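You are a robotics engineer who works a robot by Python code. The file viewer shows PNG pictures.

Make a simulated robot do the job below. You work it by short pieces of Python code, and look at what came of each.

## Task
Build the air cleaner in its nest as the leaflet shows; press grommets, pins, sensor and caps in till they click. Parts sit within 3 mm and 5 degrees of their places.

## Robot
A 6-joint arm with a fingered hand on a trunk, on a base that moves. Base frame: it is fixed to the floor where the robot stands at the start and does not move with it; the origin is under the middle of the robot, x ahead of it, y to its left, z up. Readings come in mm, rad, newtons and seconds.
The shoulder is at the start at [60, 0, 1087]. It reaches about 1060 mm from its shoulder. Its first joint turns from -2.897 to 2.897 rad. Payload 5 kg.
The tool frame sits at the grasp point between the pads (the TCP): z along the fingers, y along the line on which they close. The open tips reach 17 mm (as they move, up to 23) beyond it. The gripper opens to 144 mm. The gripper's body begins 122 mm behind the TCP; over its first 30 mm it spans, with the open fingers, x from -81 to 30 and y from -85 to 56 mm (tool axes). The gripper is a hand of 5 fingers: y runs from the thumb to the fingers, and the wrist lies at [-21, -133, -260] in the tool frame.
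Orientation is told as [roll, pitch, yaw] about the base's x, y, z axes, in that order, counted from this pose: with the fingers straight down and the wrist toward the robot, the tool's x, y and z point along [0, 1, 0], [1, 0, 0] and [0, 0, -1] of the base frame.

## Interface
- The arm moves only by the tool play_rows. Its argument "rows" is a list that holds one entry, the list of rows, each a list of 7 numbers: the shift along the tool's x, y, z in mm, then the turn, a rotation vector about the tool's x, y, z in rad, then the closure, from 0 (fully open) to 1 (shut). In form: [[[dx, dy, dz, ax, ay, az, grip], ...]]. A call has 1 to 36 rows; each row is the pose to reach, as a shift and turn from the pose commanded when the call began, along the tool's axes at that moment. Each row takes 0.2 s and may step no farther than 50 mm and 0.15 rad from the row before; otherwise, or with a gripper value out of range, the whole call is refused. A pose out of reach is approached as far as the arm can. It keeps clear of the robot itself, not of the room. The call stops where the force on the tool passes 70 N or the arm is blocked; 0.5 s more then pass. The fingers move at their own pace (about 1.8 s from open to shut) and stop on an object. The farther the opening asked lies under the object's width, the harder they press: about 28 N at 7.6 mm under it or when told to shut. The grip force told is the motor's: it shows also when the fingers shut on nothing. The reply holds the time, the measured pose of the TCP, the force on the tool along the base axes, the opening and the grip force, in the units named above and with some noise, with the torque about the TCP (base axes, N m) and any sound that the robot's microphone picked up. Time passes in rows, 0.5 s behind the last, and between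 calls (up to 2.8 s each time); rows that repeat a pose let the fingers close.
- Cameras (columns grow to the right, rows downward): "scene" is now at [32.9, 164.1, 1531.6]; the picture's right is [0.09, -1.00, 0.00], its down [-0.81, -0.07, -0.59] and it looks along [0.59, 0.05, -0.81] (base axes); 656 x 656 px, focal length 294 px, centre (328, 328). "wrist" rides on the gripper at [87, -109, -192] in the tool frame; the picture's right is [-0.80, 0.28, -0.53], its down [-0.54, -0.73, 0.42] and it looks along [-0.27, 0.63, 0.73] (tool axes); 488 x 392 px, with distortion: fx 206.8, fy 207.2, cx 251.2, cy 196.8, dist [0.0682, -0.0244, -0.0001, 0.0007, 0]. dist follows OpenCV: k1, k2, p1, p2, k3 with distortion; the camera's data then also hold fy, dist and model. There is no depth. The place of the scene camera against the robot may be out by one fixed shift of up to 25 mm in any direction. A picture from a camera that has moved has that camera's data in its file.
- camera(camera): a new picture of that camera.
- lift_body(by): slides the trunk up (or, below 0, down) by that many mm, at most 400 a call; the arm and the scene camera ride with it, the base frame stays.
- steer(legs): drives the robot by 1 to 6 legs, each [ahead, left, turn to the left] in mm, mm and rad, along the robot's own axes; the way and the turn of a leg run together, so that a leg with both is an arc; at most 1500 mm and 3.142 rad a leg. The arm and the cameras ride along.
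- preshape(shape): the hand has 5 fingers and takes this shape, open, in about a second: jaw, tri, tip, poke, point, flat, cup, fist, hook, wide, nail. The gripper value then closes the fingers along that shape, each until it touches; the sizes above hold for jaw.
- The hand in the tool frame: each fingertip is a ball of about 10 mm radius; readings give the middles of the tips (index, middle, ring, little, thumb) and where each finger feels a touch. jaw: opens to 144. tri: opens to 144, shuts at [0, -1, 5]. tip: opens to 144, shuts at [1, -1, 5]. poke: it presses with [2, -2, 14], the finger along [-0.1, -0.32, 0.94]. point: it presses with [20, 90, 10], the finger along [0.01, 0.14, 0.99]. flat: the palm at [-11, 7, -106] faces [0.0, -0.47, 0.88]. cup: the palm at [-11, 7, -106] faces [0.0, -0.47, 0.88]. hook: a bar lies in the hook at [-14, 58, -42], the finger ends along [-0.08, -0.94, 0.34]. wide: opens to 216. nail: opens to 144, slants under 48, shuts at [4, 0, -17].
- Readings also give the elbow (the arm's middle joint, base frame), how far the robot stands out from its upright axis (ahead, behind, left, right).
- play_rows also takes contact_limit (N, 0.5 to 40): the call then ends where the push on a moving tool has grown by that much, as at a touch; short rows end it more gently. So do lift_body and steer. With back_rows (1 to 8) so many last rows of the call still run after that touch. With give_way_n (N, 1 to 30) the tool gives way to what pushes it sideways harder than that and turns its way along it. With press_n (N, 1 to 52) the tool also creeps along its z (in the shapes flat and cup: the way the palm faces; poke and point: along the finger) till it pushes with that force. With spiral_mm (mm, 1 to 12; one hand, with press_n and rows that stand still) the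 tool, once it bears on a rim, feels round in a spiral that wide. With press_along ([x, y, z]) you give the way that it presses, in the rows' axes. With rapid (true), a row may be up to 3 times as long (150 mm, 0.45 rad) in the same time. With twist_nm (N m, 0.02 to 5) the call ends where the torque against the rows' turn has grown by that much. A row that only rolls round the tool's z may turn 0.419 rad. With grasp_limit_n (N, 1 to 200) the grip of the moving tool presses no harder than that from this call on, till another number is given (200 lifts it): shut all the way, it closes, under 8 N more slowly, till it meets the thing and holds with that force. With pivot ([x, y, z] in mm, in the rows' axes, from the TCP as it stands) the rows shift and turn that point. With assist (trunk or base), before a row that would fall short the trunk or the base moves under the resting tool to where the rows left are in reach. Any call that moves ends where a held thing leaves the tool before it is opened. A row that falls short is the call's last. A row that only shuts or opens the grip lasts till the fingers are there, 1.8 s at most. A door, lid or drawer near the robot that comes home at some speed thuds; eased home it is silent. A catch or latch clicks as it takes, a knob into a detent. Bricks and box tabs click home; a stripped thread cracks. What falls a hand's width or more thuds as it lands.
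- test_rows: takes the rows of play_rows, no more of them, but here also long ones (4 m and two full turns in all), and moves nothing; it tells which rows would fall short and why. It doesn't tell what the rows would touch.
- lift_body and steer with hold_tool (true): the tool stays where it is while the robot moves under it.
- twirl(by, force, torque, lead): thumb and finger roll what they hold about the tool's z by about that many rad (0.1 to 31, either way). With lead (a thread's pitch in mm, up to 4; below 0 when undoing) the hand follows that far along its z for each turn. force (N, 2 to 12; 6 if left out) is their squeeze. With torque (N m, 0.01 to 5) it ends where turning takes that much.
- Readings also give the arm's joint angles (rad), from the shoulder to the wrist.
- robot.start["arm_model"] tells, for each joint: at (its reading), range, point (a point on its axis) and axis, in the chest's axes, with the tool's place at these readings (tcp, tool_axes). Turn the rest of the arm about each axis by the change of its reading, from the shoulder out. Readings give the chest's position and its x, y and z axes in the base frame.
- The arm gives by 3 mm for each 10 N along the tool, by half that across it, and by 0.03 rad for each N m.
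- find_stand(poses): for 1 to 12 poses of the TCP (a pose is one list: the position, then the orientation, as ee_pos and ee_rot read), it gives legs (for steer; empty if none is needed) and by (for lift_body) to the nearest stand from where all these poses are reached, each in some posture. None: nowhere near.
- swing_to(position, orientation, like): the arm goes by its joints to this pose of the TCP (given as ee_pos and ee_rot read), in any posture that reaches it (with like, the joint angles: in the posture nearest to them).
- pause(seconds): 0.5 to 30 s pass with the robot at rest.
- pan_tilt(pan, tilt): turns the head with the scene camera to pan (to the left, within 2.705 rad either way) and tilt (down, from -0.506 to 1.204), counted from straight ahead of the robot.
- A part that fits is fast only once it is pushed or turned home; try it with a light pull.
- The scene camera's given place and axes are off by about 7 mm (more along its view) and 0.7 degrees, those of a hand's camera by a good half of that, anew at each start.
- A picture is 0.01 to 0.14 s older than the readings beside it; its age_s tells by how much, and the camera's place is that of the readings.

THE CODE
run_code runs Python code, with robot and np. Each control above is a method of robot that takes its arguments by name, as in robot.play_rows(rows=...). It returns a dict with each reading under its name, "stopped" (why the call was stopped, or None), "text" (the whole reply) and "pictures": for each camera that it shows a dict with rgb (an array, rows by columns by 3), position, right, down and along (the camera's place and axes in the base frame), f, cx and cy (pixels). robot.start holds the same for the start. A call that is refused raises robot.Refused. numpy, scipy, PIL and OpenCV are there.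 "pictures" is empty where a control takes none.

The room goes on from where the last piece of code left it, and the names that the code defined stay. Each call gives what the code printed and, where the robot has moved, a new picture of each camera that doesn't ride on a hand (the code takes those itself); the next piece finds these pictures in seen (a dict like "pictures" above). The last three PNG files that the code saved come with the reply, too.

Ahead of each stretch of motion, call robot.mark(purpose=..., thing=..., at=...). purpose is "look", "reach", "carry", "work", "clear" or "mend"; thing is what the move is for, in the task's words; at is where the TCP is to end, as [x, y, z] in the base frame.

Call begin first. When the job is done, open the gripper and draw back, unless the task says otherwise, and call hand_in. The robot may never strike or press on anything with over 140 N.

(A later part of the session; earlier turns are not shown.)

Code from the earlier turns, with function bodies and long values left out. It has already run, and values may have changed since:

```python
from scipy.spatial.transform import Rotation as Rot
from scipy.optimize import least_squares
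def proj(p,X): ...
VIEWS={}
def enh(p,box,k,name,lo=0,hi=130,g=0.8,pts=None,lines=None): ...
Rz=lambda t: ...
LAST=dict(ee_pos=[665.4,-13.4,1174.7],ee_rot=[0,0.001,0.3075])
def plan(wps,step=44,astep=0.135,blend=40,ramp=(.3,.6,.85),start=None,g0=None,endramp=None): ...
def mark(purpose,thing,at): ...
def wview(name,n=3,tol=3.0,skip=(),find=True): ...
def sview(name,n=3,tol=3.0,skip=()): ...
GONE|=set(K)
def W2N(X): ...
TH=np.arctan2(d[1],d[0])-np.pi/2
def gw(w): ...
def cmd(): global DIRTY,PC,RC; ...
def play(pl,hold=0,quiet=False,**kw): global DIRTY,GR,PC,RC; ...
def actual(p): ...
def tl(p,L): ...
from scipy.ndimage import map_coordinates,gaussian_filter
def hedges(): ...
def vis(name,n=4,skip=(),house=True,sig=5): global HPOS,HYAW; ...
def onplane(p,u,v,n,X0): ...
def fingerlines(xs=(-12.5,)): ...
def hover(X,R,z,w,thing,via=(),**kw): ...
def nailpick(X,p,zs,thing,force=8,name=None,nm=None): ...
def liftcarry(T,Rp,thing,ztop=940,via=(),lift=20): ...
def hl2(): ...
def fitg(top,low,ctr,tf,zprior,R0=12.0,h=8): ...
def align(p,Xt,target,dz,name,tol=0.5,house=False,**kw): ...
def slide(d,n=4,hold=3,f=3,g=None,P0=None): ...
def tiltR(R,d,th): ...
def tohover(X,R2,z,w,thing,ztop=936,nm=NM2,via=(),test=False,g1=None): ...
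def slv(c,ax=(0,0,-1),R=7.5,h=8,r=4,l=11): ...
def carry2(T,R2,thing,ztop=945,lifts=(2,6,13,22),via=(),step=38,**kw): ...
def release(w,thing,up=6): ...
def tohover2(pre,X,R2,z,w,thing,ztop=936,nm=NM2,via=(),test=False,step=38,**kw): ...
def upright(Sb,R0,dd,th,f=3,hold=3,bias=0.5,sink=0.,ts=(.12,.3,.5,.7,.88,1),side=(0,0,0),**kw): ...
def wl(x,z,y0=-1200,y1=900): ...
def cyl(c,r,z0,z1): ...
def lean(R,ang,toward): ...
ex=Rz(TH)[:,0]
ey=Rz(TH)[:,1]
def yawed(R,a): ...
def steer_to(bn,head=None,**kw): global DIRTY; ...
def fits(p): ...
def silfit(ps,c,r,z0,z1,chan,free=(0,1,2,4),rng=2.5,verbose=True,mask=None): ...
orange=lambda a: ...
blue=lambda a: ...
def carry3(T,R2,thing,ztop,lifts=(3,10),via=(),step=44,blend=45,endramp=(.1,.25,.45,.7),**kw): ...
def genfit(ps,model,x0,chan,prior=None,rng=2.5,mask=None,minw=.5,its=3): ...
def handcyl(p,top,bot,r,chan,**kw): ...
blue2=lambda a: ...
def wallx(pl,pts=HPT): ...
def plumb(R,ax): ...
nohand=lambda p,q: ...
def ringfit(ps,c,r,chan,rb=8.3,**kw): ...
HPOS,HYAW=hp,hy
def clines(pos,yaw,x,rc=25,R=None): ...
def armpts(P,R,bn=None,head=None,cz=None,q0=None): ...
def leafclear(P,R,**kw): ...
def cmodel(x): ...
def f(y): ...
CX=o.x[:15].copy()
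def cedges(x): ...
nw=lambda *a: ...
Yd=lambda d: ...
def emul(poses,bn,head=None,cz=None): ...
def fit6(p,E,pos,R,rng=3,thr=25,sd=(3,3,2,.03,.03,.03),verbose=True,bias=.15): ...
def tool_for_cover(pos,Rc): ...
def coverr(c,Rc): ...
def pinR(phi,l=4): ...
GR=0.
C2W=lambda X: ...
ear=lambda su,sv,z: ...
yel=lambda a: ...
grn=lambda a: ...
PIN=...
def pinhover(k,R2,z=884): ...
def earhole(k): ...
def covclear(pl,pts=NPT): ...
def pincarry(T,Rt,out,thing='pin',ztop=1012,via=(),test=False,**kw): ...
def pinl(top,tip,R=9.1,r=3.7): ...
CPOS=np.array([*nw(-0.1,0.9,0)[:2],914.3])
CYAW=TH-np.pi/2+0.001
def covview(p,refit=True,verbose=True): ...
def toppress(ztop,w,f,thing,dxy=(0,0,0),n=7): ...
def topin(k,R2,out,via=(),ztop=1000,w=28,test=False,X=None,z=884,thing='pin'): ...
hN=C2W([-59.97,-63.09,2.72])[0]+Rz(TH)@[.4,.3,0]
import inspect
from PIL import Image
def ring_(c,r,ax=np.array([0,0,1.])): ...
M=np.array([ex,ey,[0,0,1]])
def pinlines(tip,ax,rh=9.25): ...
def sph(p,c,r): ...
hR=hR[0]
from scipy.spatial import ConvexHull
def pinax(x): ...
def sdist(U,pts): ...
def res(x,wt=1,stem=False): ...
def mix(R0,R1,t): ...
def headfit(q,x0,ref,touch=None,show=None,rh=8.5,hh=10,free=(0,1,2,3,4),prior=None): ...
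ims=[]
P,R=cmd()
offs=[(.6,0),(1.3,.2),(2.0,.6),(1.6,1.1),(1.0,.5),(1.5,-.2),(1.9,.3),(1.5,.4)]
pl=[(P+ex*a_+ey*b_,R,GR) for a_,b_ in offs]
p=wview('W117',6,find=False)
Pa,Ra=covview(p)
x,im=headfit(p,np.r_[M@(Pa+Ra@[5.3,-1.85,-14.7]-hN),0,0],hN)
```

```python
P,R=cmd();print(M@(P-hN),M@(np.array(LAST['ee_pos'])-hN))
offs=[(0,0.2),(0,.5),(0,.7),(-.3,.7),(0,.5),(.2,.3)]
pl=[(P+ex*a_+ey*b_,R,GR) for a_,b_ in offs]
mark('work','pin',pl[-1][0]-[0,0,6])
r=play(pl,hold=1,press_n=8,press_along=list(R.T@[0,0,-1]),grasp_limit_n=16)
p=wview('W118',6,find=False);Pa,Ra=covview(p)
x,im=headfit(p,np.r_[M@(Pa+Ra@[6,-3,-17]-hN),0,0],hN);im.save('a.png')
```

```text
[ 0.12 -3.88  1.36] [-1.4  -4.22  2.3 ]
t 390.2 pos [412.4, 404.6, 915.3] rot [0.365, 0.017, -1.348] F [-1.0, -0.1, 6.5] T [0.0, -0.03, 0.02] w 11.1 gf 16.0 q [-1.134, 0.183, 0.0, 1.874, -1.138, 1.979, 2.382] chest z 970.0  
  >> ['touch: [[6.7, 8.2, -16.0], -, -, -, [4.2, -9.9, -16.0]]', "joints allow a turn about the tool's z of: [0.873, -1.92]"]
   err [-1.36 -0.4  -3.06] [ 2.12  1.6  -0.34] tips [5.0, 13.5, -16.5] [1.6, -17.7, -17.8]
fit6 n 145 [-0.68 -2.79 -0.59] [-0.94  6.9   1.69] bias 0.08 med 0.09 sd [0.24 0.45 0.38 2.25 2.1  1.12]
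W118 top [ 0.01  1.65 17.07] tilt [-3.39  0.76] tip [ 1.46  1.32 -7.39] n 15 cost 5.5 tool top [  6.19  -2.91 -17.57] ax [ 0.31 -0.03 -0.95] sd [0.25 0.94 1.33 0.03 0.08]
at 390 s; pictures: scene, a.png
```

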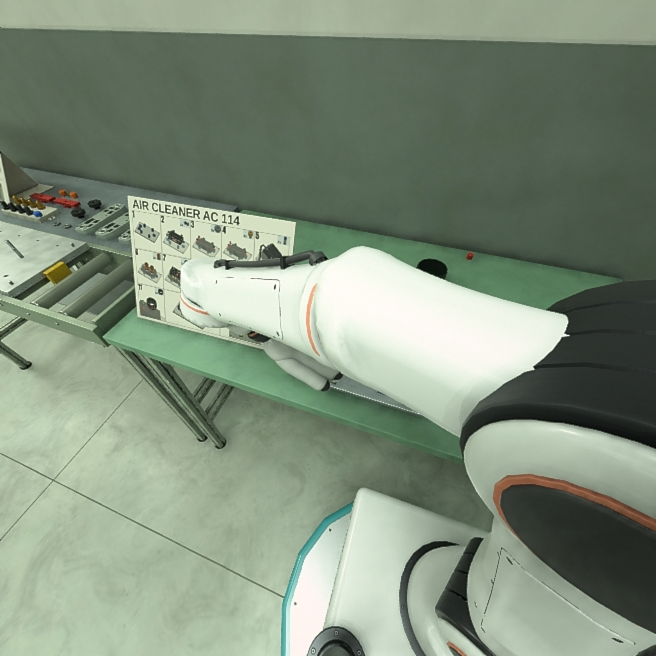

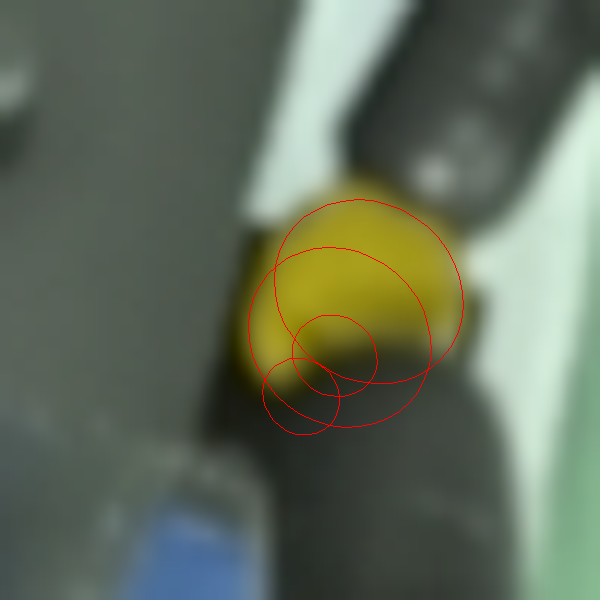

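```python
def toppress2(h,ztop,R2,w,f,thing,off=(0,0,0),n=7,nb=np.array([4.6,-2.6,-4.7])):
    P,R=cmd();Pm=np.array(LAST['ee_pos']);P=np.r_[P[:2],max(P[2],Pm[2]-.5)]
    c0=P+R@nb;c1=np.r_[h[:2],ztop+2.5]+off;pl=[(P,R,gw(w)),(P+[0,0,1.5],R,gw(w))]
    k=max(2,int(np.ceil(Rot.from_matrix(R.T@R2).magnitude()/.11)))
    for t in np.arange(1,k+1)/k:
        Ri=mix(R,R2,t);pl.append((c0+(c1-c0)*t+[0,0,1.5*(1-t)]-Ri@nb,Ri,gw(w)))
    T=pl[-1][0];pl.append((T,R2,1.0));mark('work',thing,T-[0,0,8])
    play(pl,grasp_limit_n=14,quiet=True)
    return play([(T-[0,0,2],R2,1.0),(T-[0,0,4],R2,1.0)],hold=n,press_n=f,press_along=list(R2.T@[0,0,-1]))
r=toppress2(hN,935,pinR(-90,6),27,24,'pin',off=-0.3*ex-0.9*ey)
print(r['text'][-300:])
```

```text
t 395.2 pos [409.0, 404.9, 919.7] rot [0.112, 0.003, -1.279] F [-0.6, -2.3, 22.5] T [-0.06, -0.15, 0.02] w 0.1 gf 13.7 q [-1.042, 0.213, 0.0, 1.777, -1.087, 2.079, 2.026] chest z 969.4  
  >> ['mean force: [-1.11, -1.12, 19.69]', 'touch: [[5.0, 2.6, -12.7], -, -, -, -]', "joints allow a turn about the tool's z of: [1.396, -2.094]", 'heard: snap']
   err [-0.23  1.17 -8.64] [ 4.97 -6.11  0.48] tips [7.2, 4.6, -18.6] [2.6, -8.6, -19.8]
.094]
trunk travel left (down, up): [-379.0, 211.0]
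robot x, y, heading: [156.2, 7.6, 0.31]
stands out: [445.0, 319.0, 500.0, 319.0]
chest position: [155.7, 7.1, 969.4]
chest axes: [[0.9519, 0.3064, 0.0005], [-0.3064, 0.9519, -0.0008], [-0.0007, 0.0006, 1.0]]
head pan, tilt: [0.33, 0.85]
heard: snap
at 395 s; pictures: scene
```

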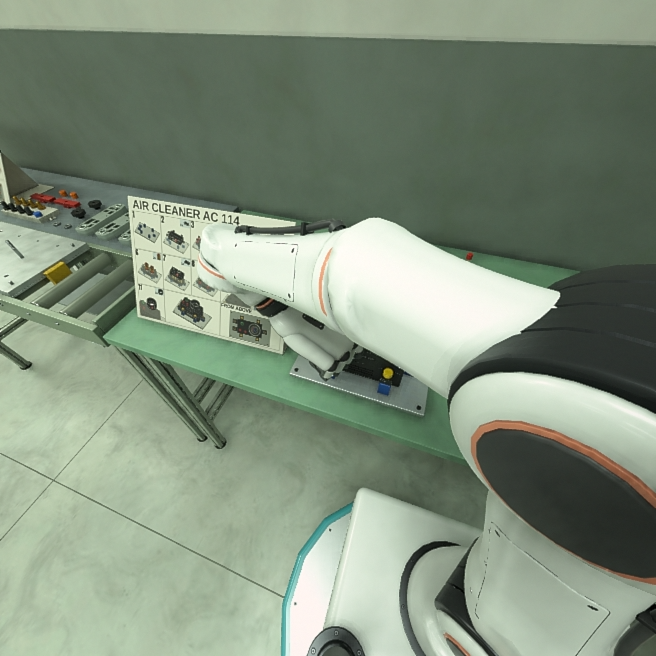

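```python
R2=pinR(45)
for k in ('P1','P4'):
    pl=topin(k,R2,-ex,test=True,ztop=1005)
    print(len(pl));print(np.array([W2N(q[0]) for q in pl]).round().tolist())
```

```text
n 24 maxerr 0.0 q end [-0.16  0.16  0.    1.93  0.51  0.75 -1.26] min|q5| 0.65 max q3 2.11 min q3 1.68 maxstep 0.36
every row is in reach leaf [550. 217.  58.] cover [3.6, 7.5, 17.6, 41.0, 40.8, 31.4, 23.5, 19.8, 20.4, 23.7, 22.4, 19.3, 16.2, 9.5, 5.1, 8.7, 19.1, 23.4, 33.7, 47.2, 57.9, 52.9, 52.6, 52.6]
24
[[-67.0, 59.0, 922.0], [-71.0, 59.0, 936.0], [-76.0, 59.0, 966.0], [-70.0, 55.0, 997.0], [-57.0, 50.0, 1000.0], [-44.0, 44.0, 997.0], [-30.0, 38.0, 994.0], [-16.0, 33.0, 991.0], [-3.0, 27.0, 988.0], [11.0, 22.0, 985.0], [24.0, 16.0, 982.0], [38.0, 11.0, 978.0], [52.0, 5.0, 975.0], [65.0, -1.0, 972.0], [79.0, -6.0, 969.0], [93.0, -12.0, 966.0], [106.0, -17.0, 963.0], [120.0, -23.0, 960.0], [134.0, -28.0, 957.0], [147.0, -34.0, 952.0], [161.0, -40.0, 937.0], [164.0, -41.0, 908.0], [164.0, -41.0, 890.0], [164.0, -41.0, 884.0]]
n 24 maxerr 0.0 q end [-0.15  0.27  0.    1.78  0.47  0.79 -1.25] min|q5| 0.65 max q3 2.05 min q3 1.68 maxstep 0.35
every row is in reach leaf [550. 217.  58.] cover [3.6, 7.5, 17.7, 41.4, 40.9, 29.6, 23.1, 21.9, 27.2, 25.5, 22.4, 20.8, 25.2, 23.4, 25.1, 29.2, 39.3, 53.4, 70.0, 85.6, 99.2, 97.8, 84.9, 79.3]
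24
[[-67.0, 59.0, 922.0], [-71.0, 59.0, 936.0], [-76.0, 59.0, 966.0], [-69.0, 55.0, 998.0], [-54.0, 50.0, 1000.0], [-37.0, 44.0, 997.0], [-21.0, 38.0, 994.0], [-5.0, 33.0, 991.0], [11.0, 27.0, 988.0], [28.0, 22.0, 985.0], [44.0, 16.0, 982.0], [60.0, 11.0, 978.0], [76.0, 5.0, 975.0], [92.0, -1.0, 972.0], [109.0, -6.0, 969.0], [125.0, -12.0, 966.0], [141.0, -17.0, 963.0], [157.0, -23.0, 960.0], [173.0, -29.0, 957.0], [190.0, -34.0, 953.0], [206.0, -40.0, 937.0], [209.0, -41.0, 908.0], [209.0, -41.0, 890.0], [209.0, -41.0, 884.0]]
at 395 s; pictures: scene
```

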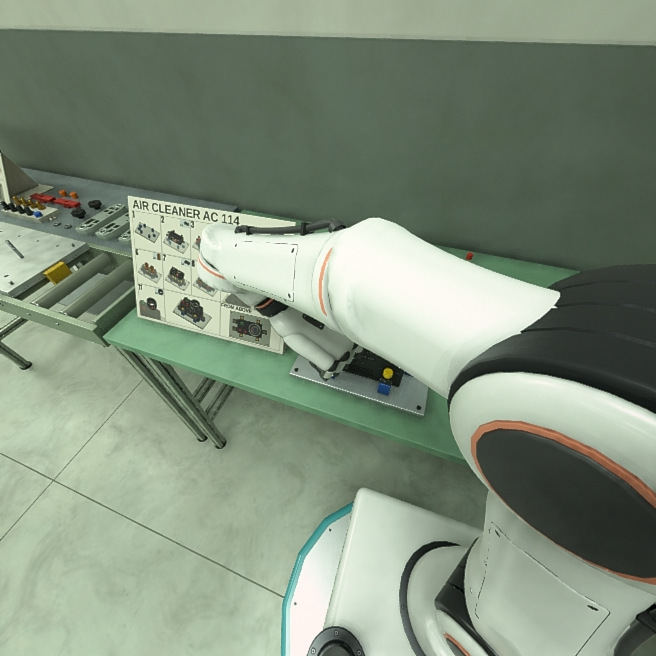

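```python
GONE.add('P3')
r=topin('P4',R2,-ex,ztop=1008)
p=vis('W119',4,skip=['H1L','H2L'],house=False)
Pa,Ra=actual(p);print(W2N(Pa),W2N(p['ee']))
enh(p,(180,160,320,300),7,'a.png',0,255,lines=[ring_(np.r_[PIN['P4'][:2],z],8.5) for z in (869.8,879)])
```

```text
n 24 maxerr 0.0 q end [-0.15  0.27  0.    1.78  0.47  0.79 -1.25] min|q5| 0.65 max q3 2.04 min q3 1.67 maxstep 0.35
every row is in reach leaf [550. 217.  58.] cover [3.6, 7.5, 17.7, 43.9, 43.8, 32.3, 25.5, 23.7, 28.2, 27.5, 24.2, 22.3, 25.9, 23.7, 26.1, 29.8, 39.5, 53.5, 70.0, 85.6, 99.2, 97.8, 84.9, 79.3]
t 401.1 pos [702.3, 388.4, 882.1] rot [0.07, 0.0, 1.076] F [-0.9, -0.1, -0.4] T [-0.01, 0.0, -0.02] w 25.8 gf 0.0 q [-0.147, 0.267, 0.0, 1.796, 0.478, 0.785, -1.257] chest z 969.9  
  >> ['mean force: [0.15, -0.08, 0.13]', "joints allow a turn about the tool's z of: [0.349, -1.571]"]
   err [ 0.22 -0.35 -1.9 ] [ 0.09  0.16 -0.7 ] tips [3.2, 23.6, -15.6] [2.5, -24.6, -17.7]
W119 ['NFL', 'H1R', 'H2R', 'P1'] d [ 0.21 -0.08  0.59] [ 0.06 -0.26  0.22] rms 0.15 bad [] actual-cmd [ 0.43 -0.43 -1.31]
[209.26 -41.39 882.69] [209.09 -41.25 882.1 ]
at 401 s; pictures: scene, a.png
```

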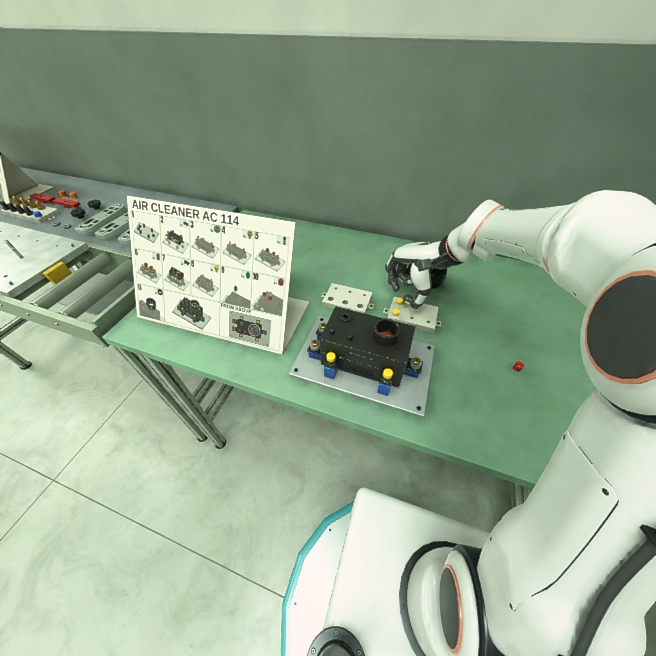

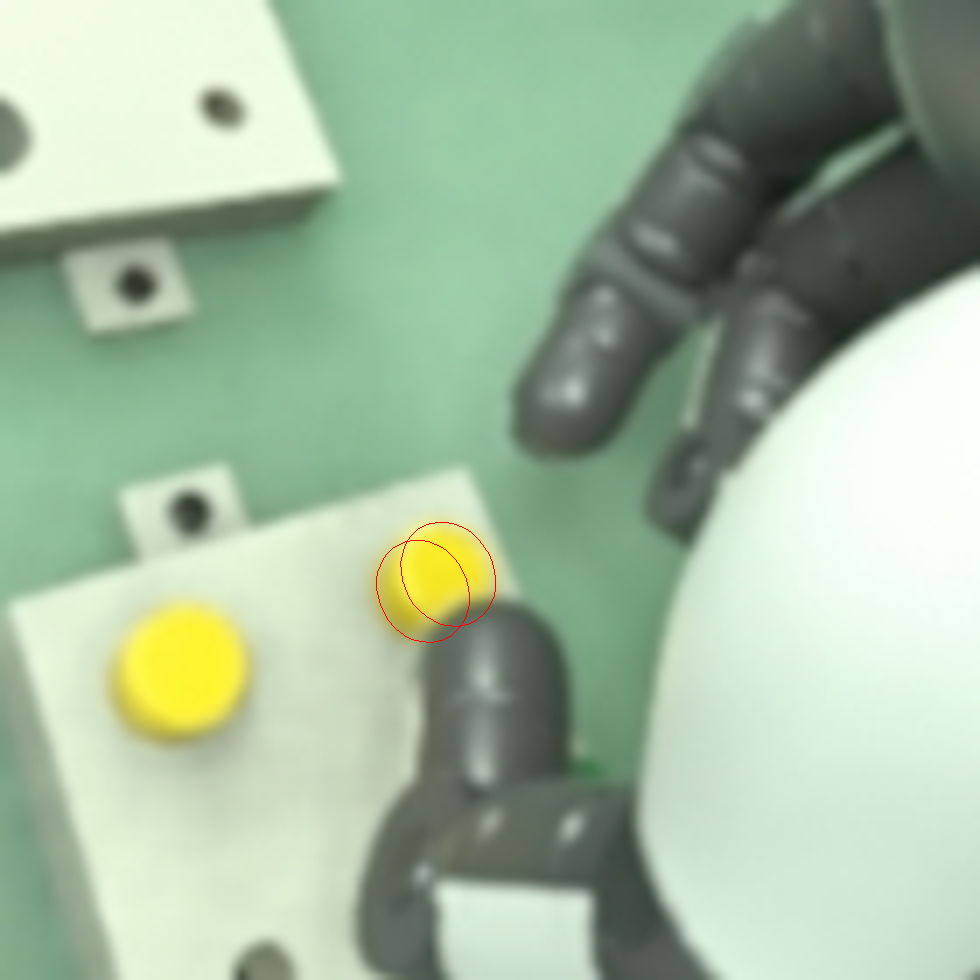

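```python
def nailpick2(X,p,zs,thing,force=8,nm=None,w=None):
    Pa,Ra=actual(p);P,R=cmd();off=X-(Pa+Ra@nm);T=np.r_[P[:2]+off[:2],zs-5.4+3.0];g=GR if w is None else gw(w)
    mark('reach',thing,T-[0,0,5])
    pl=plan([(T+[0,0,5],R,g),(T,None)],start=cmd(),step=5,blend=3,ramp=(1,))
    play(pl+[(T,R,g)]*2+[(T,R,1.0)]*4,press_n=3,grasp_limit_n=force)
    return LAST
r=nailpick2(np.r_[PIN['P4'][:2],875],p,869.8,'pin',force=9,nm=np.array([3.5,-2.6,-11]),w=21.5)
p=vis('W120',4,skip=['H1L','H2L','P4'],house=False)
Pa,Ra=actual(p);print(Ra.T@(np.r_[PIN['P4'][:2],879.3]-Pa),Ra.T@(np.r_[PIN['P4'][:2],879.3-24.5]-Pa))
enh(p,(217,207,277,267),12,'a.png',0,255,lines=[ring_(np.r_[PIN['P4'][:2],z],8.5) for z in (869.8,879.3)])
```

```text
t 403.6 pos [701.2, 389.6, 861.8] rot [0.07, 0.0, 1.076] F [0.3, -1.1, 2.7] T [0.0, 0.02, -0.03] w 13.7 gf 8.9 q [-0.15, 0.29, 0.0, 1.822, 0.532, 0.738, -1.292] chest z 969.9  
  >> ['mean force: [0.3, -0.3, 2.83]', 'touch: [[4.8, 8.0, -15.1], -, -, -, [4.2, -11.0, -15.2]]', "joints allow a turn about the tool's z of: [0.349, -1.571]"]
   err [ 0.23 -0.62 -5.6 ] [ 0.09  0.16 -0.7 ] tips [5.1, 13.9, -16.8] [3.1, -20.1, -18.8]
W120 ['NFL', 'H1R', 'H2R', 'P1'] d [-0.21  0.19 -0.59] [0.76 0.06 0.13] rms 0.15 bad [] actual-cmd [-0.56 -0.31  0.15]
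[  3.62  -2.39 -17.88] [ 1.92 -2.41  6.56]
at 404 s; pictures: scene, a.png
```

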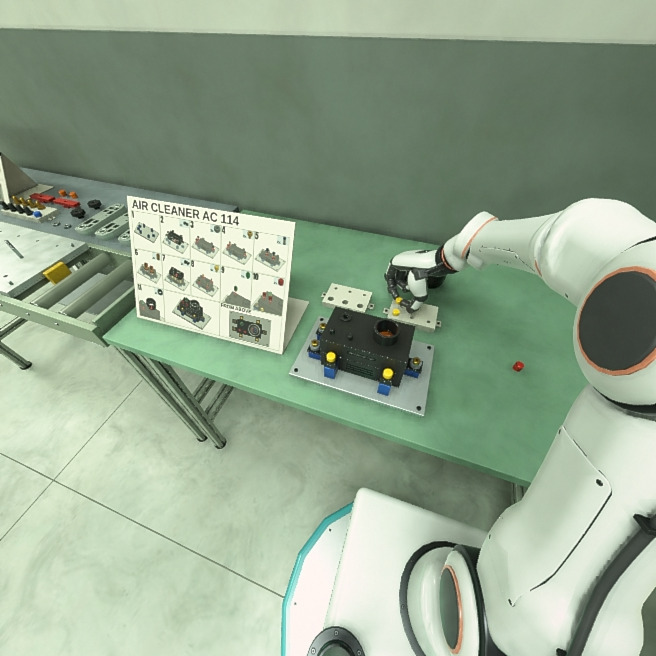

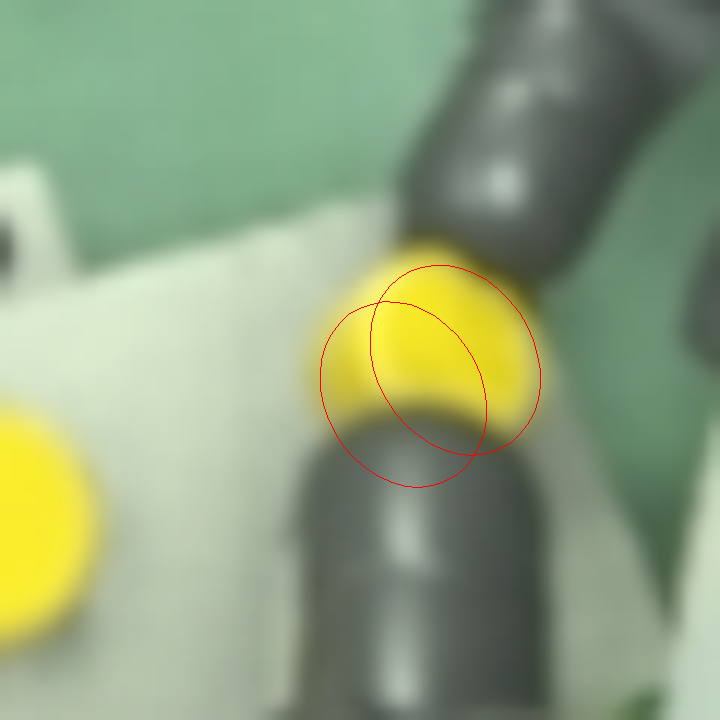

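```python
GONE.add('P4');hF=C2W([-59.97,63.09,2.72])[0];s=np.array([2.2,-2.4,7.5]);Rt=pinR(90,17)
T=hF+[0,0,7]-Rt@s
pl=pincarry(T,Rt,ex,ztop=965,test=True);print(np.array([W2N(q[0]) for q in pl]).round().tolist())
```

```text
n 16 maxerr 0.0 q end [-0.31  0.35  0.    1.6   0.27  1.56 -1.84] min|q5| 0.74 max q3 1.82 min q3 1.49 maxstep 0.15
every row is in reach leaf [520. 275.  52.] cover [61.9, 65.1, 70.7, 78.2, 88.5, 98.3, 101.0, 94.1, 82.0, 70.4, 59.4, 39.1, 20.2, 8.1, 4.1, 2.7]
[[209.0, -39.0, 863.0], [209.0, -39.0, 867.0], [209.0, -39.0, 874.0], [209.0, -39.0, 883.0], [209.0, -39.0, 895.0], [209.0, -39.0, 914.0], [203.0, -34.0, 940.0], [183.0, -17.0, 952.0], [163.0, -0.0, 956.0], [143.0, 17.0, 958.0], [123.0, 34.0, 961.0], [103.0, 51.0, 963.0], [85.0, 63.0, 958.0], [73.0, 63.0, 944.0], [69.0, 63.0, 935.0], [67.0, 63.0, 931.0]]
at 404 s; pictures: scene
```

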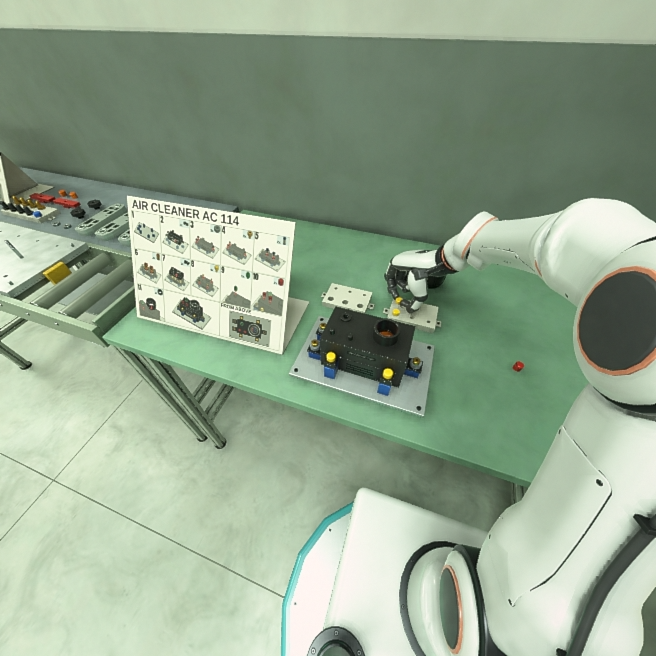

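```python
r=pincarry(T,Rt,ex,ztop=965)
p=wview('W121',8,find=False);Pa,Ra=covview(p)
print('tip-hole',M@(Pa+Ra@s-hF))
def pinl2(Pa,Ra,s,ax=np.array([.07,0,-1])):
    a=Ra@ax/np.linalg.norm(ax);t=Pa+Ra@s;return [ring_(t,3.5,a),ring_(t+14.5*a,8.5,a),ring_(t+24.5*a,8.5,a)]
a=enh(p,(217,212,277,272),15,None,0,160,lines=pinl2(Pa,Ra,s)+[ring_(hF,4)]);b=enh(p,(217,212,277,272),15,None,0,110)
im=Image.new('RGB',(1800,900));im.paste(a,(0,0));im.paste(b,(900,0));im.save('a.png')
E=cedges(CX[3:]);Lc=[np.linspace(a_,b_,8)@Rz(CYAW).T+CPOS for a_,b_,n_ in E]+clines(CPOS,CYAW,CX[3:])[6:]
enh(p,(0,150,330,392),4.5,'b.png',0,200,lines=Lc)
```

```text
n 16 maxerr 0.0 q end [-0.31  0.35  0.    1.6   0.27  1.56 -1.84] min|q5| 0.74 max q3 1.82 min q3 1.49 maxstep 0.15
every row is in reach leaf [520. 275.  52.] cover [61.9, 65.1, 70.7, 78.2, 88.5, 98.3, 101.0, 94.1, 82.0, 70.4, 59.4, 39.1, 20.2, 8.1, 4.1, 2.7]
t 407.5 pos [536.7, 448.0, 929.2] rot [0.3, 0.0, 1.861] F [0.8, 0.6, -0.1] T [0.02, 0.0, -0.02] w 12.2 gf 9.1 q [-0.305, 0.354, 0.0, 1.595, 0.271, 1.566, -1.845] chest z 969.9  
  >> ['touch: [[4.5, 6.7, -16.1], -, -, -, [4.2, -11.0, -15.3]]', "joints allow a turn about the tool's z of: [3.142, -0.873]"]
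   err [ 0.32  0.17 -1.35] [-0.94  3.16 -1.1 ] tips [5.5, 13.9, -15.7] [2.4, -19.5, -17.7]
fit6 n 123 [ 0.62  1.03 -0.84] [-2.5  -0.21  1.36] bias -0.02 med 0.09 sd [0.09 0.08 0.3  3.9  2.67 0.92]
tip-hole [-0.49 -0.85  6.68]
at 408 s; pictures: scene, a.png, b.png
```

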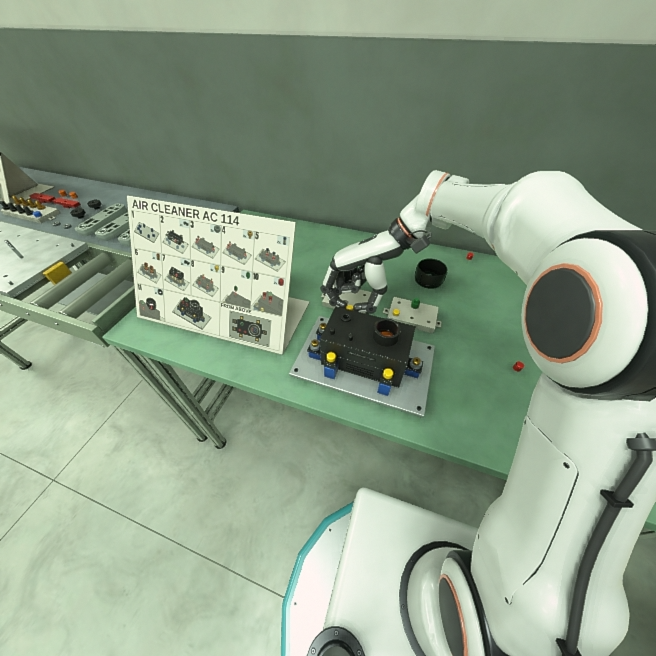

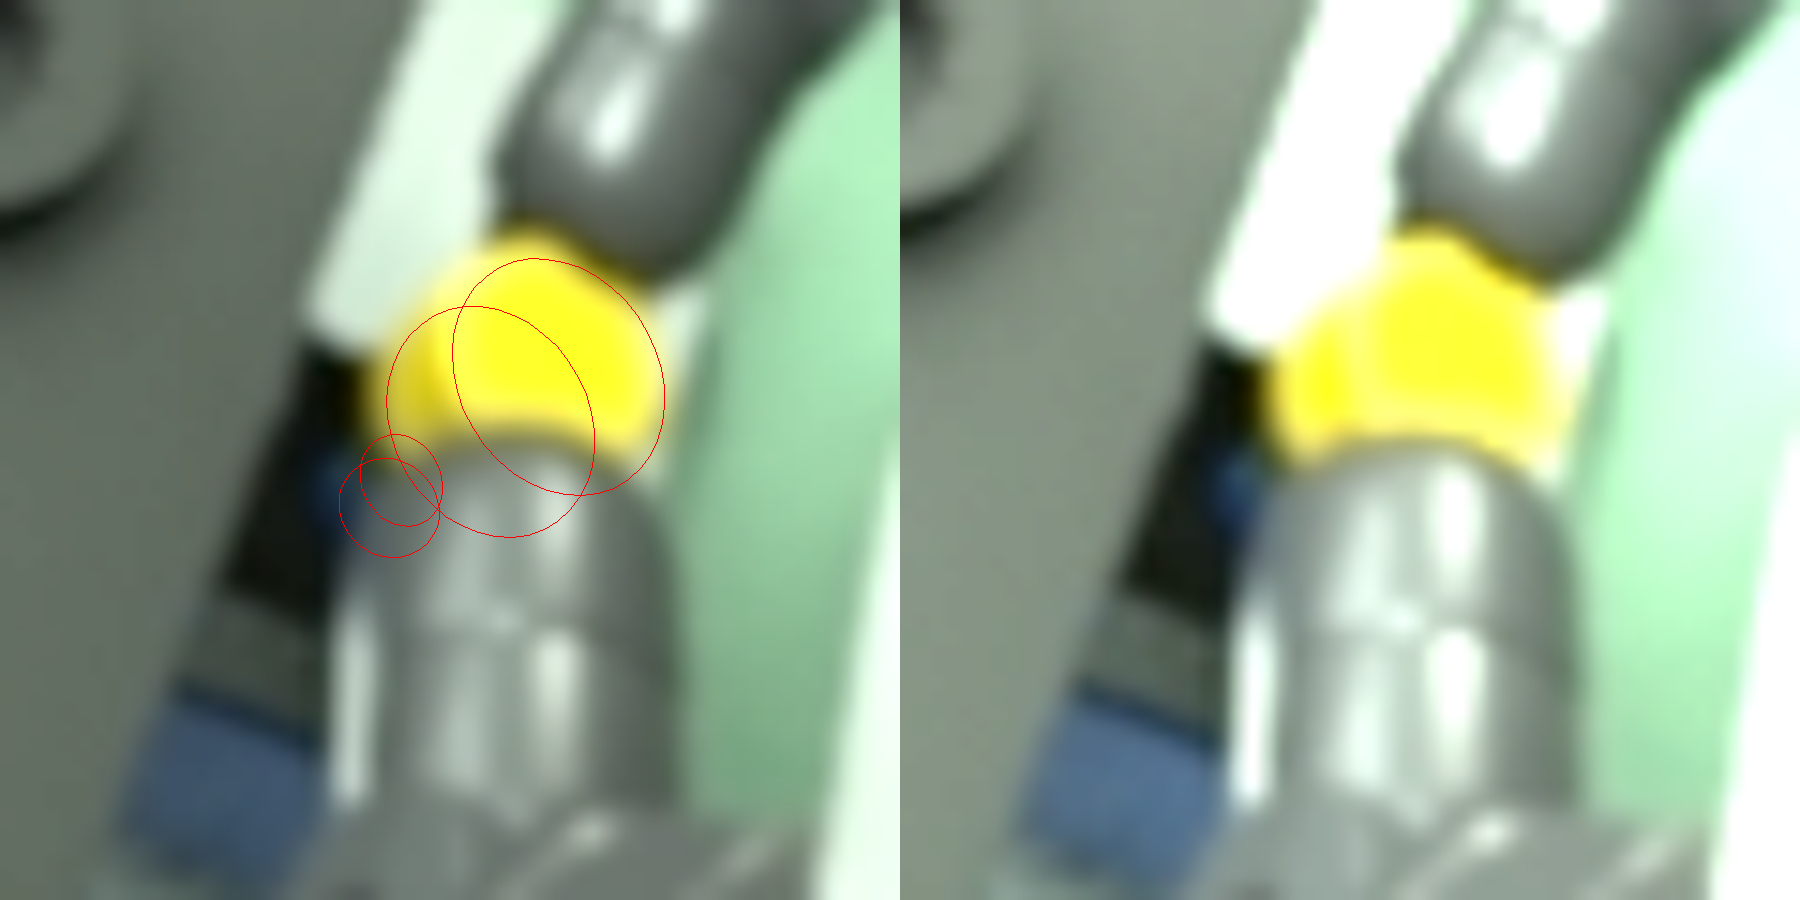

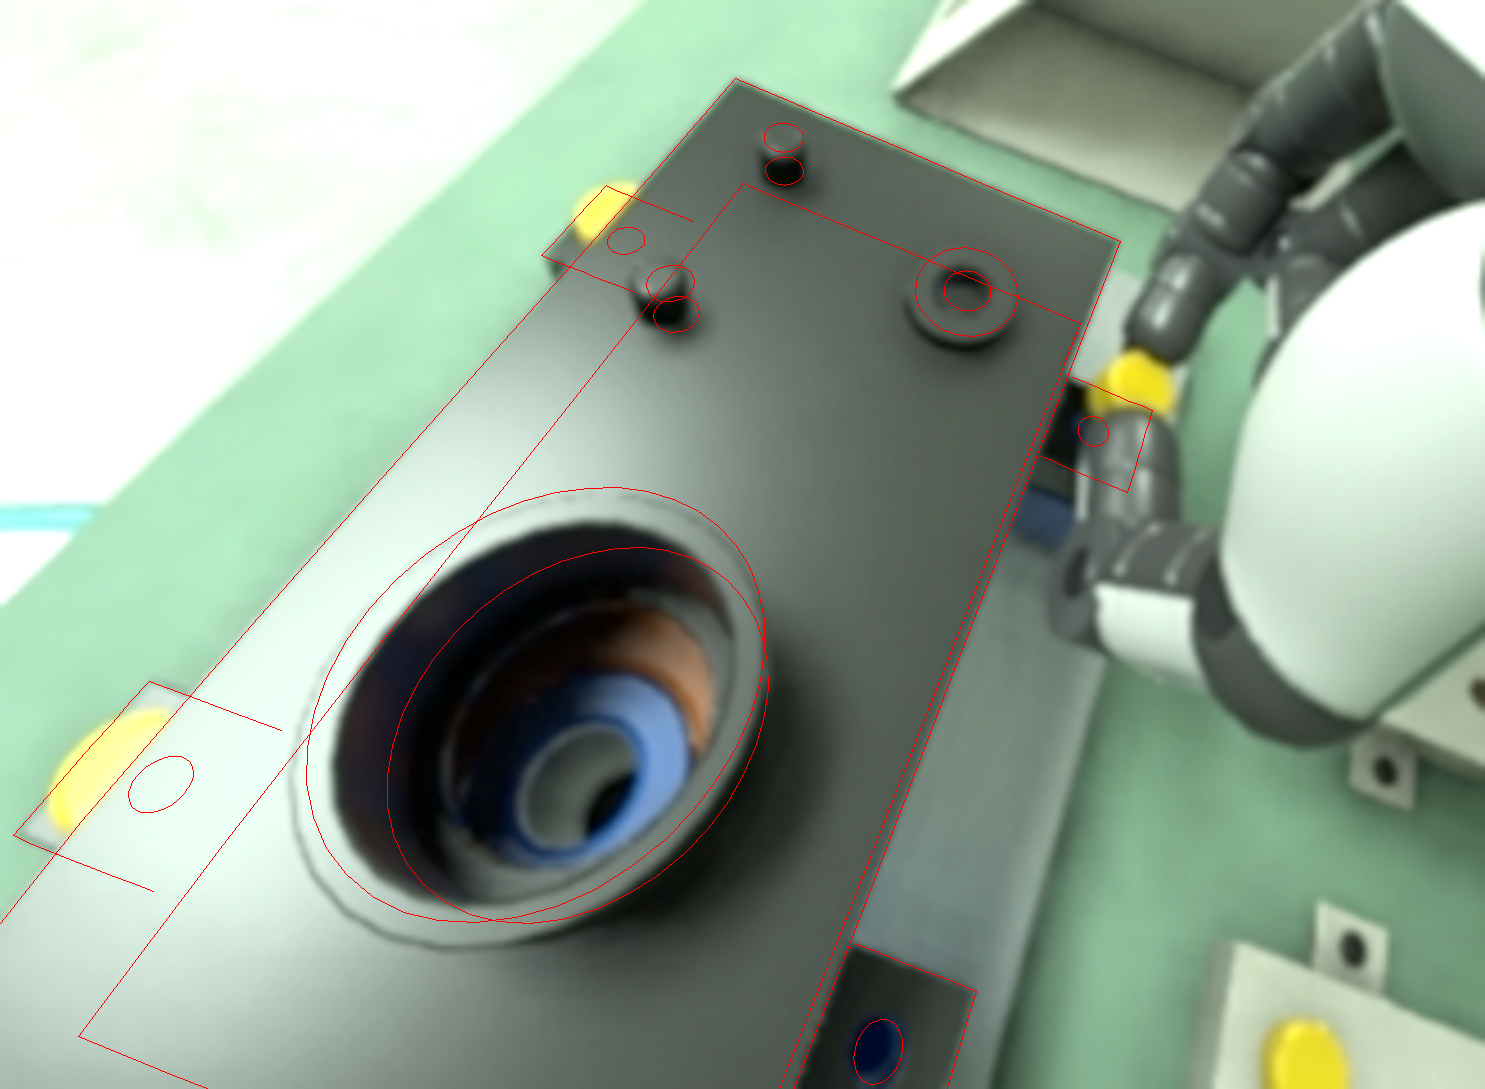

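```python
hFR=C2W([59.97,63.09,2.72])[0]
ax0=M@Ra@np.array([.07,0,-1])
x,im1=headfit(p,np.r_[M@(Pa+Ra@[4.5,-2,-17]-hF),ax0[0],ax0[1]],hF,hh=9.5,prior=lambda xx:[(xx[3]-ax0[0])/.04,(xx[4]-ax0[1])/.03])
u=proj(p,np.array([hFR]))[0].astype(int)
im2=enh(p,(u[0]-25,u[1]-30,u[0]+25,u[1]+20),12,None,0,110,lines=[ring_(hFR,4),ring_(hFR-[0,0,4],4)])
q=sview('S21');fits(q) if False else None
u=proj(q,np.array([hF]))[0].astype(int)
im3=enh(q,(u[0]-20,u[1]-25,u[0]+20,u[1]+15),15,None,0,220)
im=Image.new('RGB',(1800,600));[im.paste(x_,(600*i,0)) for i,x_ in enumerate([im1,im2,im3])];im.save('a.png')
```

```text
W121 top [ 3.94 -1.66 31.62] tilt [10.97  0.46] tip [-0.72 -1.85  7.57] n 18 cost 2.7 tool top [  5.33  -3.14 -17.64] ax [ 0.11  0.01 -0.99] sd [0.25 0.46 0.8  0.04 0.03]
S21 ['NFL', 'NFR', 'NNL', 'NNR', 'H1L', 'H2L', 'H2R', 'P1', 'C1', 'C2']
at 408 s; pictures: a.png
```

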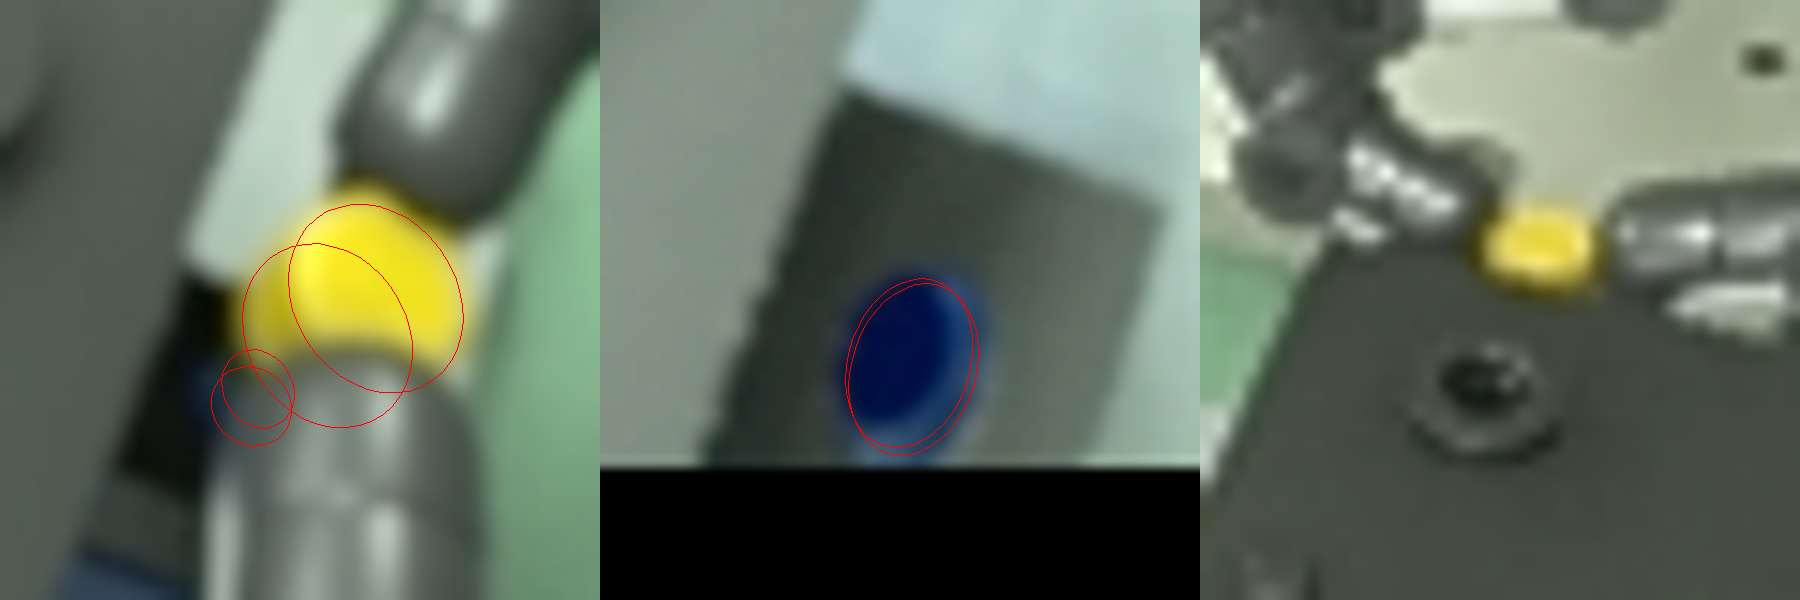

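```python
s=np.array([2.6,-2.8,7.0]);P,R=cmd();d=M@(Pa+Ra@s-hF);print(d)
T=P+M.T@(np.array([-0.8,0,2.0])-d)
mark('carry','pin',T)
r=play([(P+(T-P)*t,R,GR) for t in (.5,.85,1)],hold=1)
p=wview('W122',6,find=False);Pa,Ra=covview(p);print('tip-hole',M@(Pa+Ra@s-hF))
x,im1=headfit(p,np.r_[M@(Pa+Ra@[4.5,-2,-17]-hF),ax0[0],ax0[1]],hF,hh=9.5,prior=lambda xx:[(xx[3]-ax0[0])/.04,(xx[4]-ax0[1])/.03]);im1.save('a.png')
```

```text
[-0.72 -1.25  7.28]
t 408.4 pos [534.9, 450.7, 925.7] rot [0.3, 0.0, 1.861] F [0.3, -0.4, 1.0] T [0.01, 0.04, -0.02] w 12.3 gf 8.5 q [-0.309, 0.36, 0.0, 1.599, 0.278, 1.553, -1.843] chest z 970.0  
  >> ['touch: [[5.4, 7.4, -16.2], -, -, -, [5.8, -11.8, -17.3]]', "joints allow a turn about the tool's z of: [3.142, -0.873]"]
   err [-1.05  1.69  0.43] [-0.94  3.16 -1.1 ] tips [5.5, 13.9, -15.7] [4.7, -20.3, -18.2]
fit6 n 113 [-0.04  1.68 -0.01] [-9.97 -1.21  1.82] bias 0.04 med 0.09 sd [0.09 0.09 0.28 3.94 2.77 0.83]
tip-hole [-1.2   0.99  3.49]
W122 top [ 3.22  0.44 27.59] tilt [ 6.83 -0.11] tip [0.3  0.48 3.26] n 17 cost 3.8 tool top [  5.48  -3.09 -17.34] ax [ 0.18  0.01 -0.98] sd [0.22 0.38 0.69 0.04 0.03]
at 408 s; pictures: scene, a.png
```

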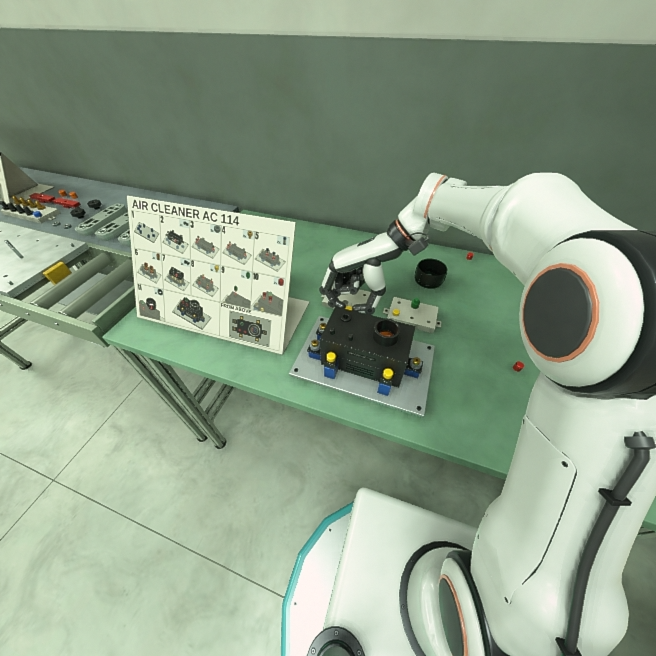

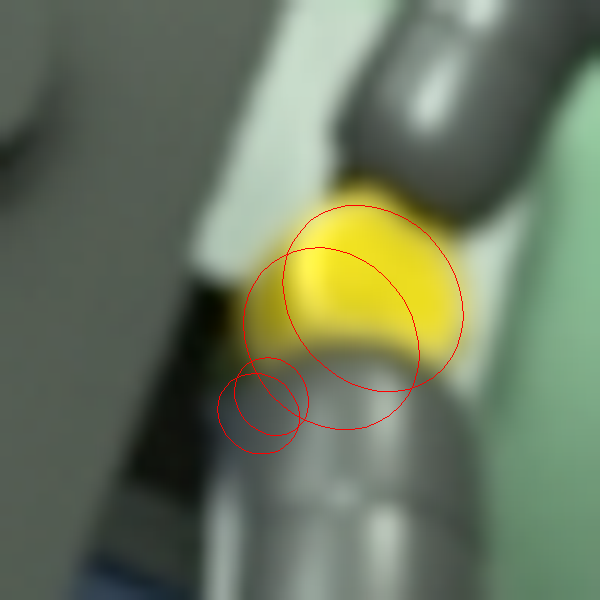

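```python
P,R=cmd();T=P-0.7*ey-[0,0,1.5];dn=list(R.T@[0,0,-1])
mark('work','pin',T-[0,0,12])
r=play([(T+ex*s_-[0,0,1],R,GR) for s_ in (0,0,.3,.8,1.2)],hold=2,press_n=2,press_along=dn)
p=wview('W123',6,find=False);Pa,Ra=covview(p);print('tip-hole',M@(Pa+Ra@s-hF))
x,im1=headfit(p,np.r_[M@(Pa+Ra@[4.5,-2,-17]-hF),ax0[0],ax0[1]],hF,hh=9.5,prior=lambda xx:[(xx[3]-ax0[0])/.06,(xx[4]-ax0[1])/.03]);im1.save('a.png')
```

```text
t 410.1 pos [537.2, 450.1, 925.3] rot [0.3, 0.0, 1.861] F [0.1, -0.4, 2.5] T [-0.05, -0.01, -0.03] w 12.3 gf 8.5 q [-0.309, 0.361, 0.0, 1.599, 0.278, 1.553, -1.845] chest z 969.9  
  >> ['mean force: [0.49, -0.24, 2.01]', 'touch: [[5.8, 7.0, -16.5], -, -, -, [4.0, -10.7, -17.7]]', "joints allow a turn about the tool's z of: [3.142, -0.873]"]
   err [-0.1   1.42  2.53] [-0.94  3.16 -1.1 ] tips [5.5, 13.9, -15.7] [4.7, -20.3, -18.2]
fit6 n 116 [ 1.44  1.85 -0.33] [-0.17 -0.02  3.6 ] bias 0.08 med 0.10 sd [0.17 0.21 0.43 2.94 2.59 1.09]
tip-hole [-0.52 -0.04  2.7 ]
W123 top [ 3.9  -0.3  27.21] tilt [ 9.09 -0.17] tip [ 0.03 -0.23  3.01] n 17 cost 2.6 tool top [  5.64  -3.02 -17.71] ax [ 0.14 -0.   -0.99] sd [0.25 0.39 0.74 0.04 0.03]
at 410 s; pictures: scene, a.png
```

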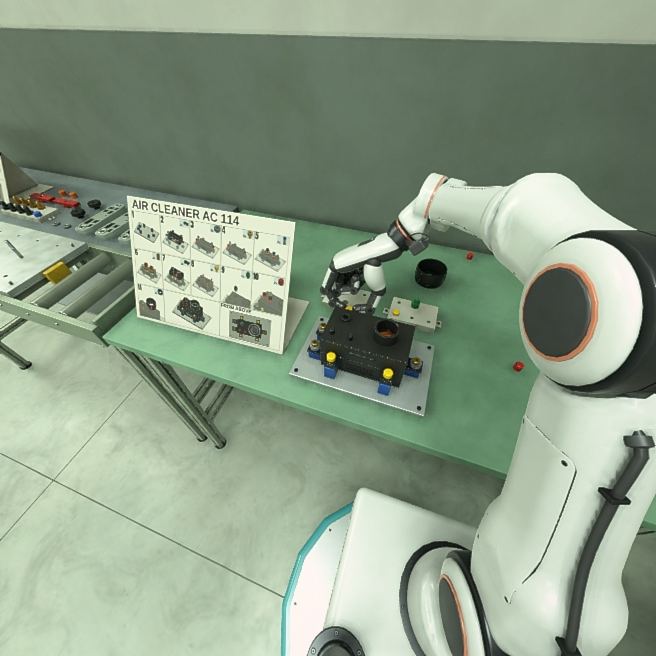

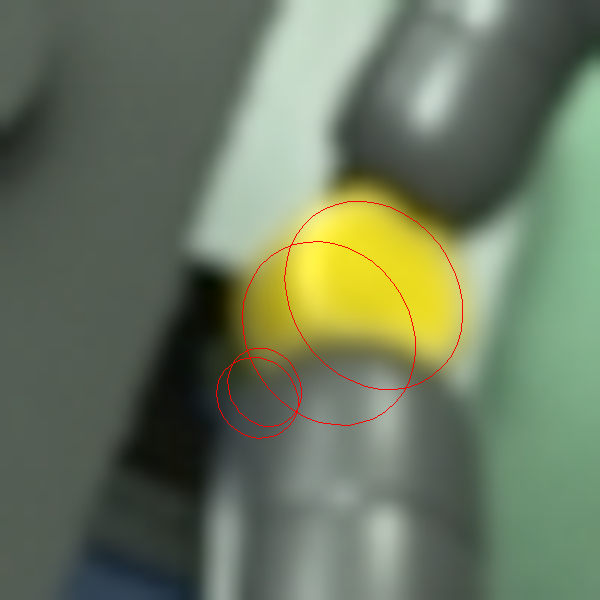

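```python
P,R=cmd();Pm=np.array(LAST['ee_pos']);print(M@(P-hF),M@(Pm-hF))
P1=np.r_[P[:2],Pm[2]+1.2];P2=P1-1.8*ex
mark('work','pin',P2-[0,0,12])
play([(P1,R,GR),(P2,R,GR)],quiet=True);print(M@(np.array(LAST['ee_pos'])-hF))
r=play([(P2-[0,0,z_],R,GR) for z_ in (.5,1,1.5,2)],hold=1,press_n=2,press_along=dn)
s=np.array([1.9,-2.2,8.9])
p=wview('W124',6,find=False);Pa,Ra=covview(p);print('tip-hole',M@(Pa+Ra@s-hF))
x,im1=headfit(p,np.r_[M@(Pa+Ra@[4.5,-2,-17]-hF),ax0[0],ax0[1]],hF,hh=9.5,prior=lambda xx:[(xx[3]-ax0[0])/.06,(xx[4]-ax0[1])/.03]);im1.save('a.png')
```

```text
[5.44 3.66 7.73] [5.73 4.34 8.28]
[3.19 4.58 8.78]
t 412.2 pos [535.1, 450.1, 925.4] rot [0.3, -0.001, 1.861] F [0.0, -1.2, 3.7] T [-0.03, -0.02, -0.04] w 12.2 gf 9.0 q [-0.311, 0.36, 0.0, 1.602, 0.279, 1.552, -1.843] chest z 969.9  
  >> ['touch: [[4.2, 7.5, -15.9], -, -, -, [5.3, -10.4, -17.2]]', "joints allow a turn about the tool's z of: [3.142, -0.873]"]
   err [-0.29  1.25  0.9 ] [-0.03  3.43 -1.21] tips [5.5, 13.9, -15.7] [4.7, -20.3, -18.2]
fit6 n 106 [ 0.23  1.3  -0.2 ] [-7.75  0.81  2.81] bias 0.09 med 0.08 sd [0.17 0.2  0.44 4.35 2.8  1.06]
tip-hole [-1.16  1.37  1.27]
W124 top [ 3.08  0.23 27.51] tilt [ 4.28 -0.12] tip [1.25 0.28 3.08] n 16 cost 3.4 tool top [  5.53  -3.12 -17.45] ax [ 0.22  0.01 -0.98] sd [0.24 0.38 0.7  0.04 0.03]
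at 412 s; pictures: scene, a.png
```

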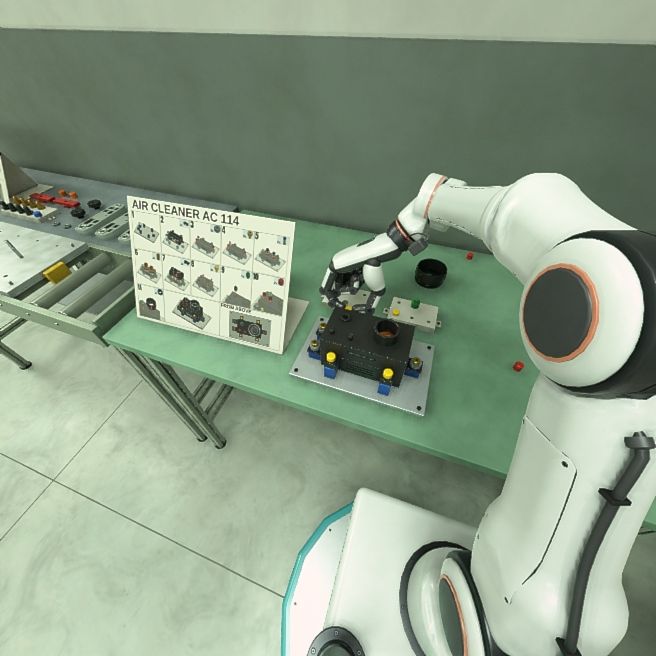

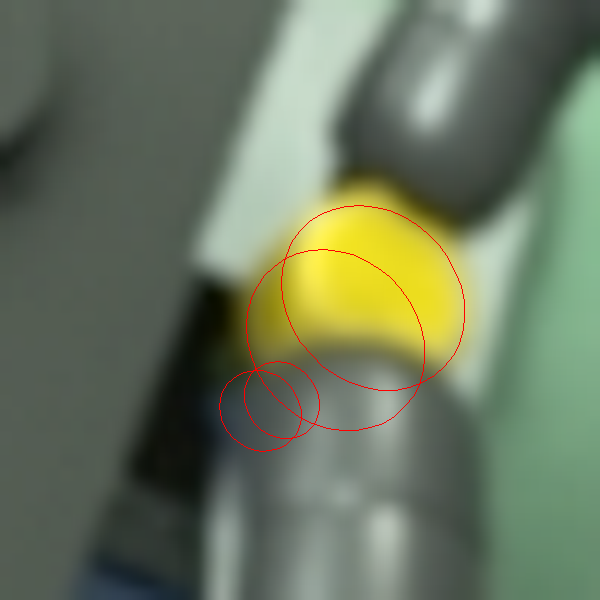

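```python
p=wview('W125',24,find=False);Pa,Ra=covview(p)
def chroma(q,box,k):
    g=q['rgb'].astype(float);c=yel(g);v=np.sign(c)*np.sqrt(np.abs(c))
    out=np.stack([128+v*22,128+v*22,128-v*22],-1).clip(0,255).astype(np.uint8)
    return Image.fromarray(out).crop(box).resize(((box[2]-box[0])*k,(box[3]-box[1])*k),Image.BICUBIC)
box=(230,228,260,258);ims=[]
for n in ('W111','W121','W125'):
    ims.append(enh(VIEWS[n],box,20,None,0,70,lines=[ring_(hN if n=='W111' else hF,4.4)]))
for n in ('W111','W121','W125'): ims.append(chroma(VIEWS[n],box,20))
im=Image.new('RGB',(1800,1200));[im.paste(x_,(600*(i%3),600*(i//3))) for i,x_ in enumerate(ims)];im.save('a.png')
```

```text
fit6 n 107 [ 0.27  1.27 -0.17] [-7.    0.77  2.69] bias 0.09 med 0.07 sd [0.16 0.2  0.44 4.45 2.77 1.05]
at 412 s; pictures: a.png
```

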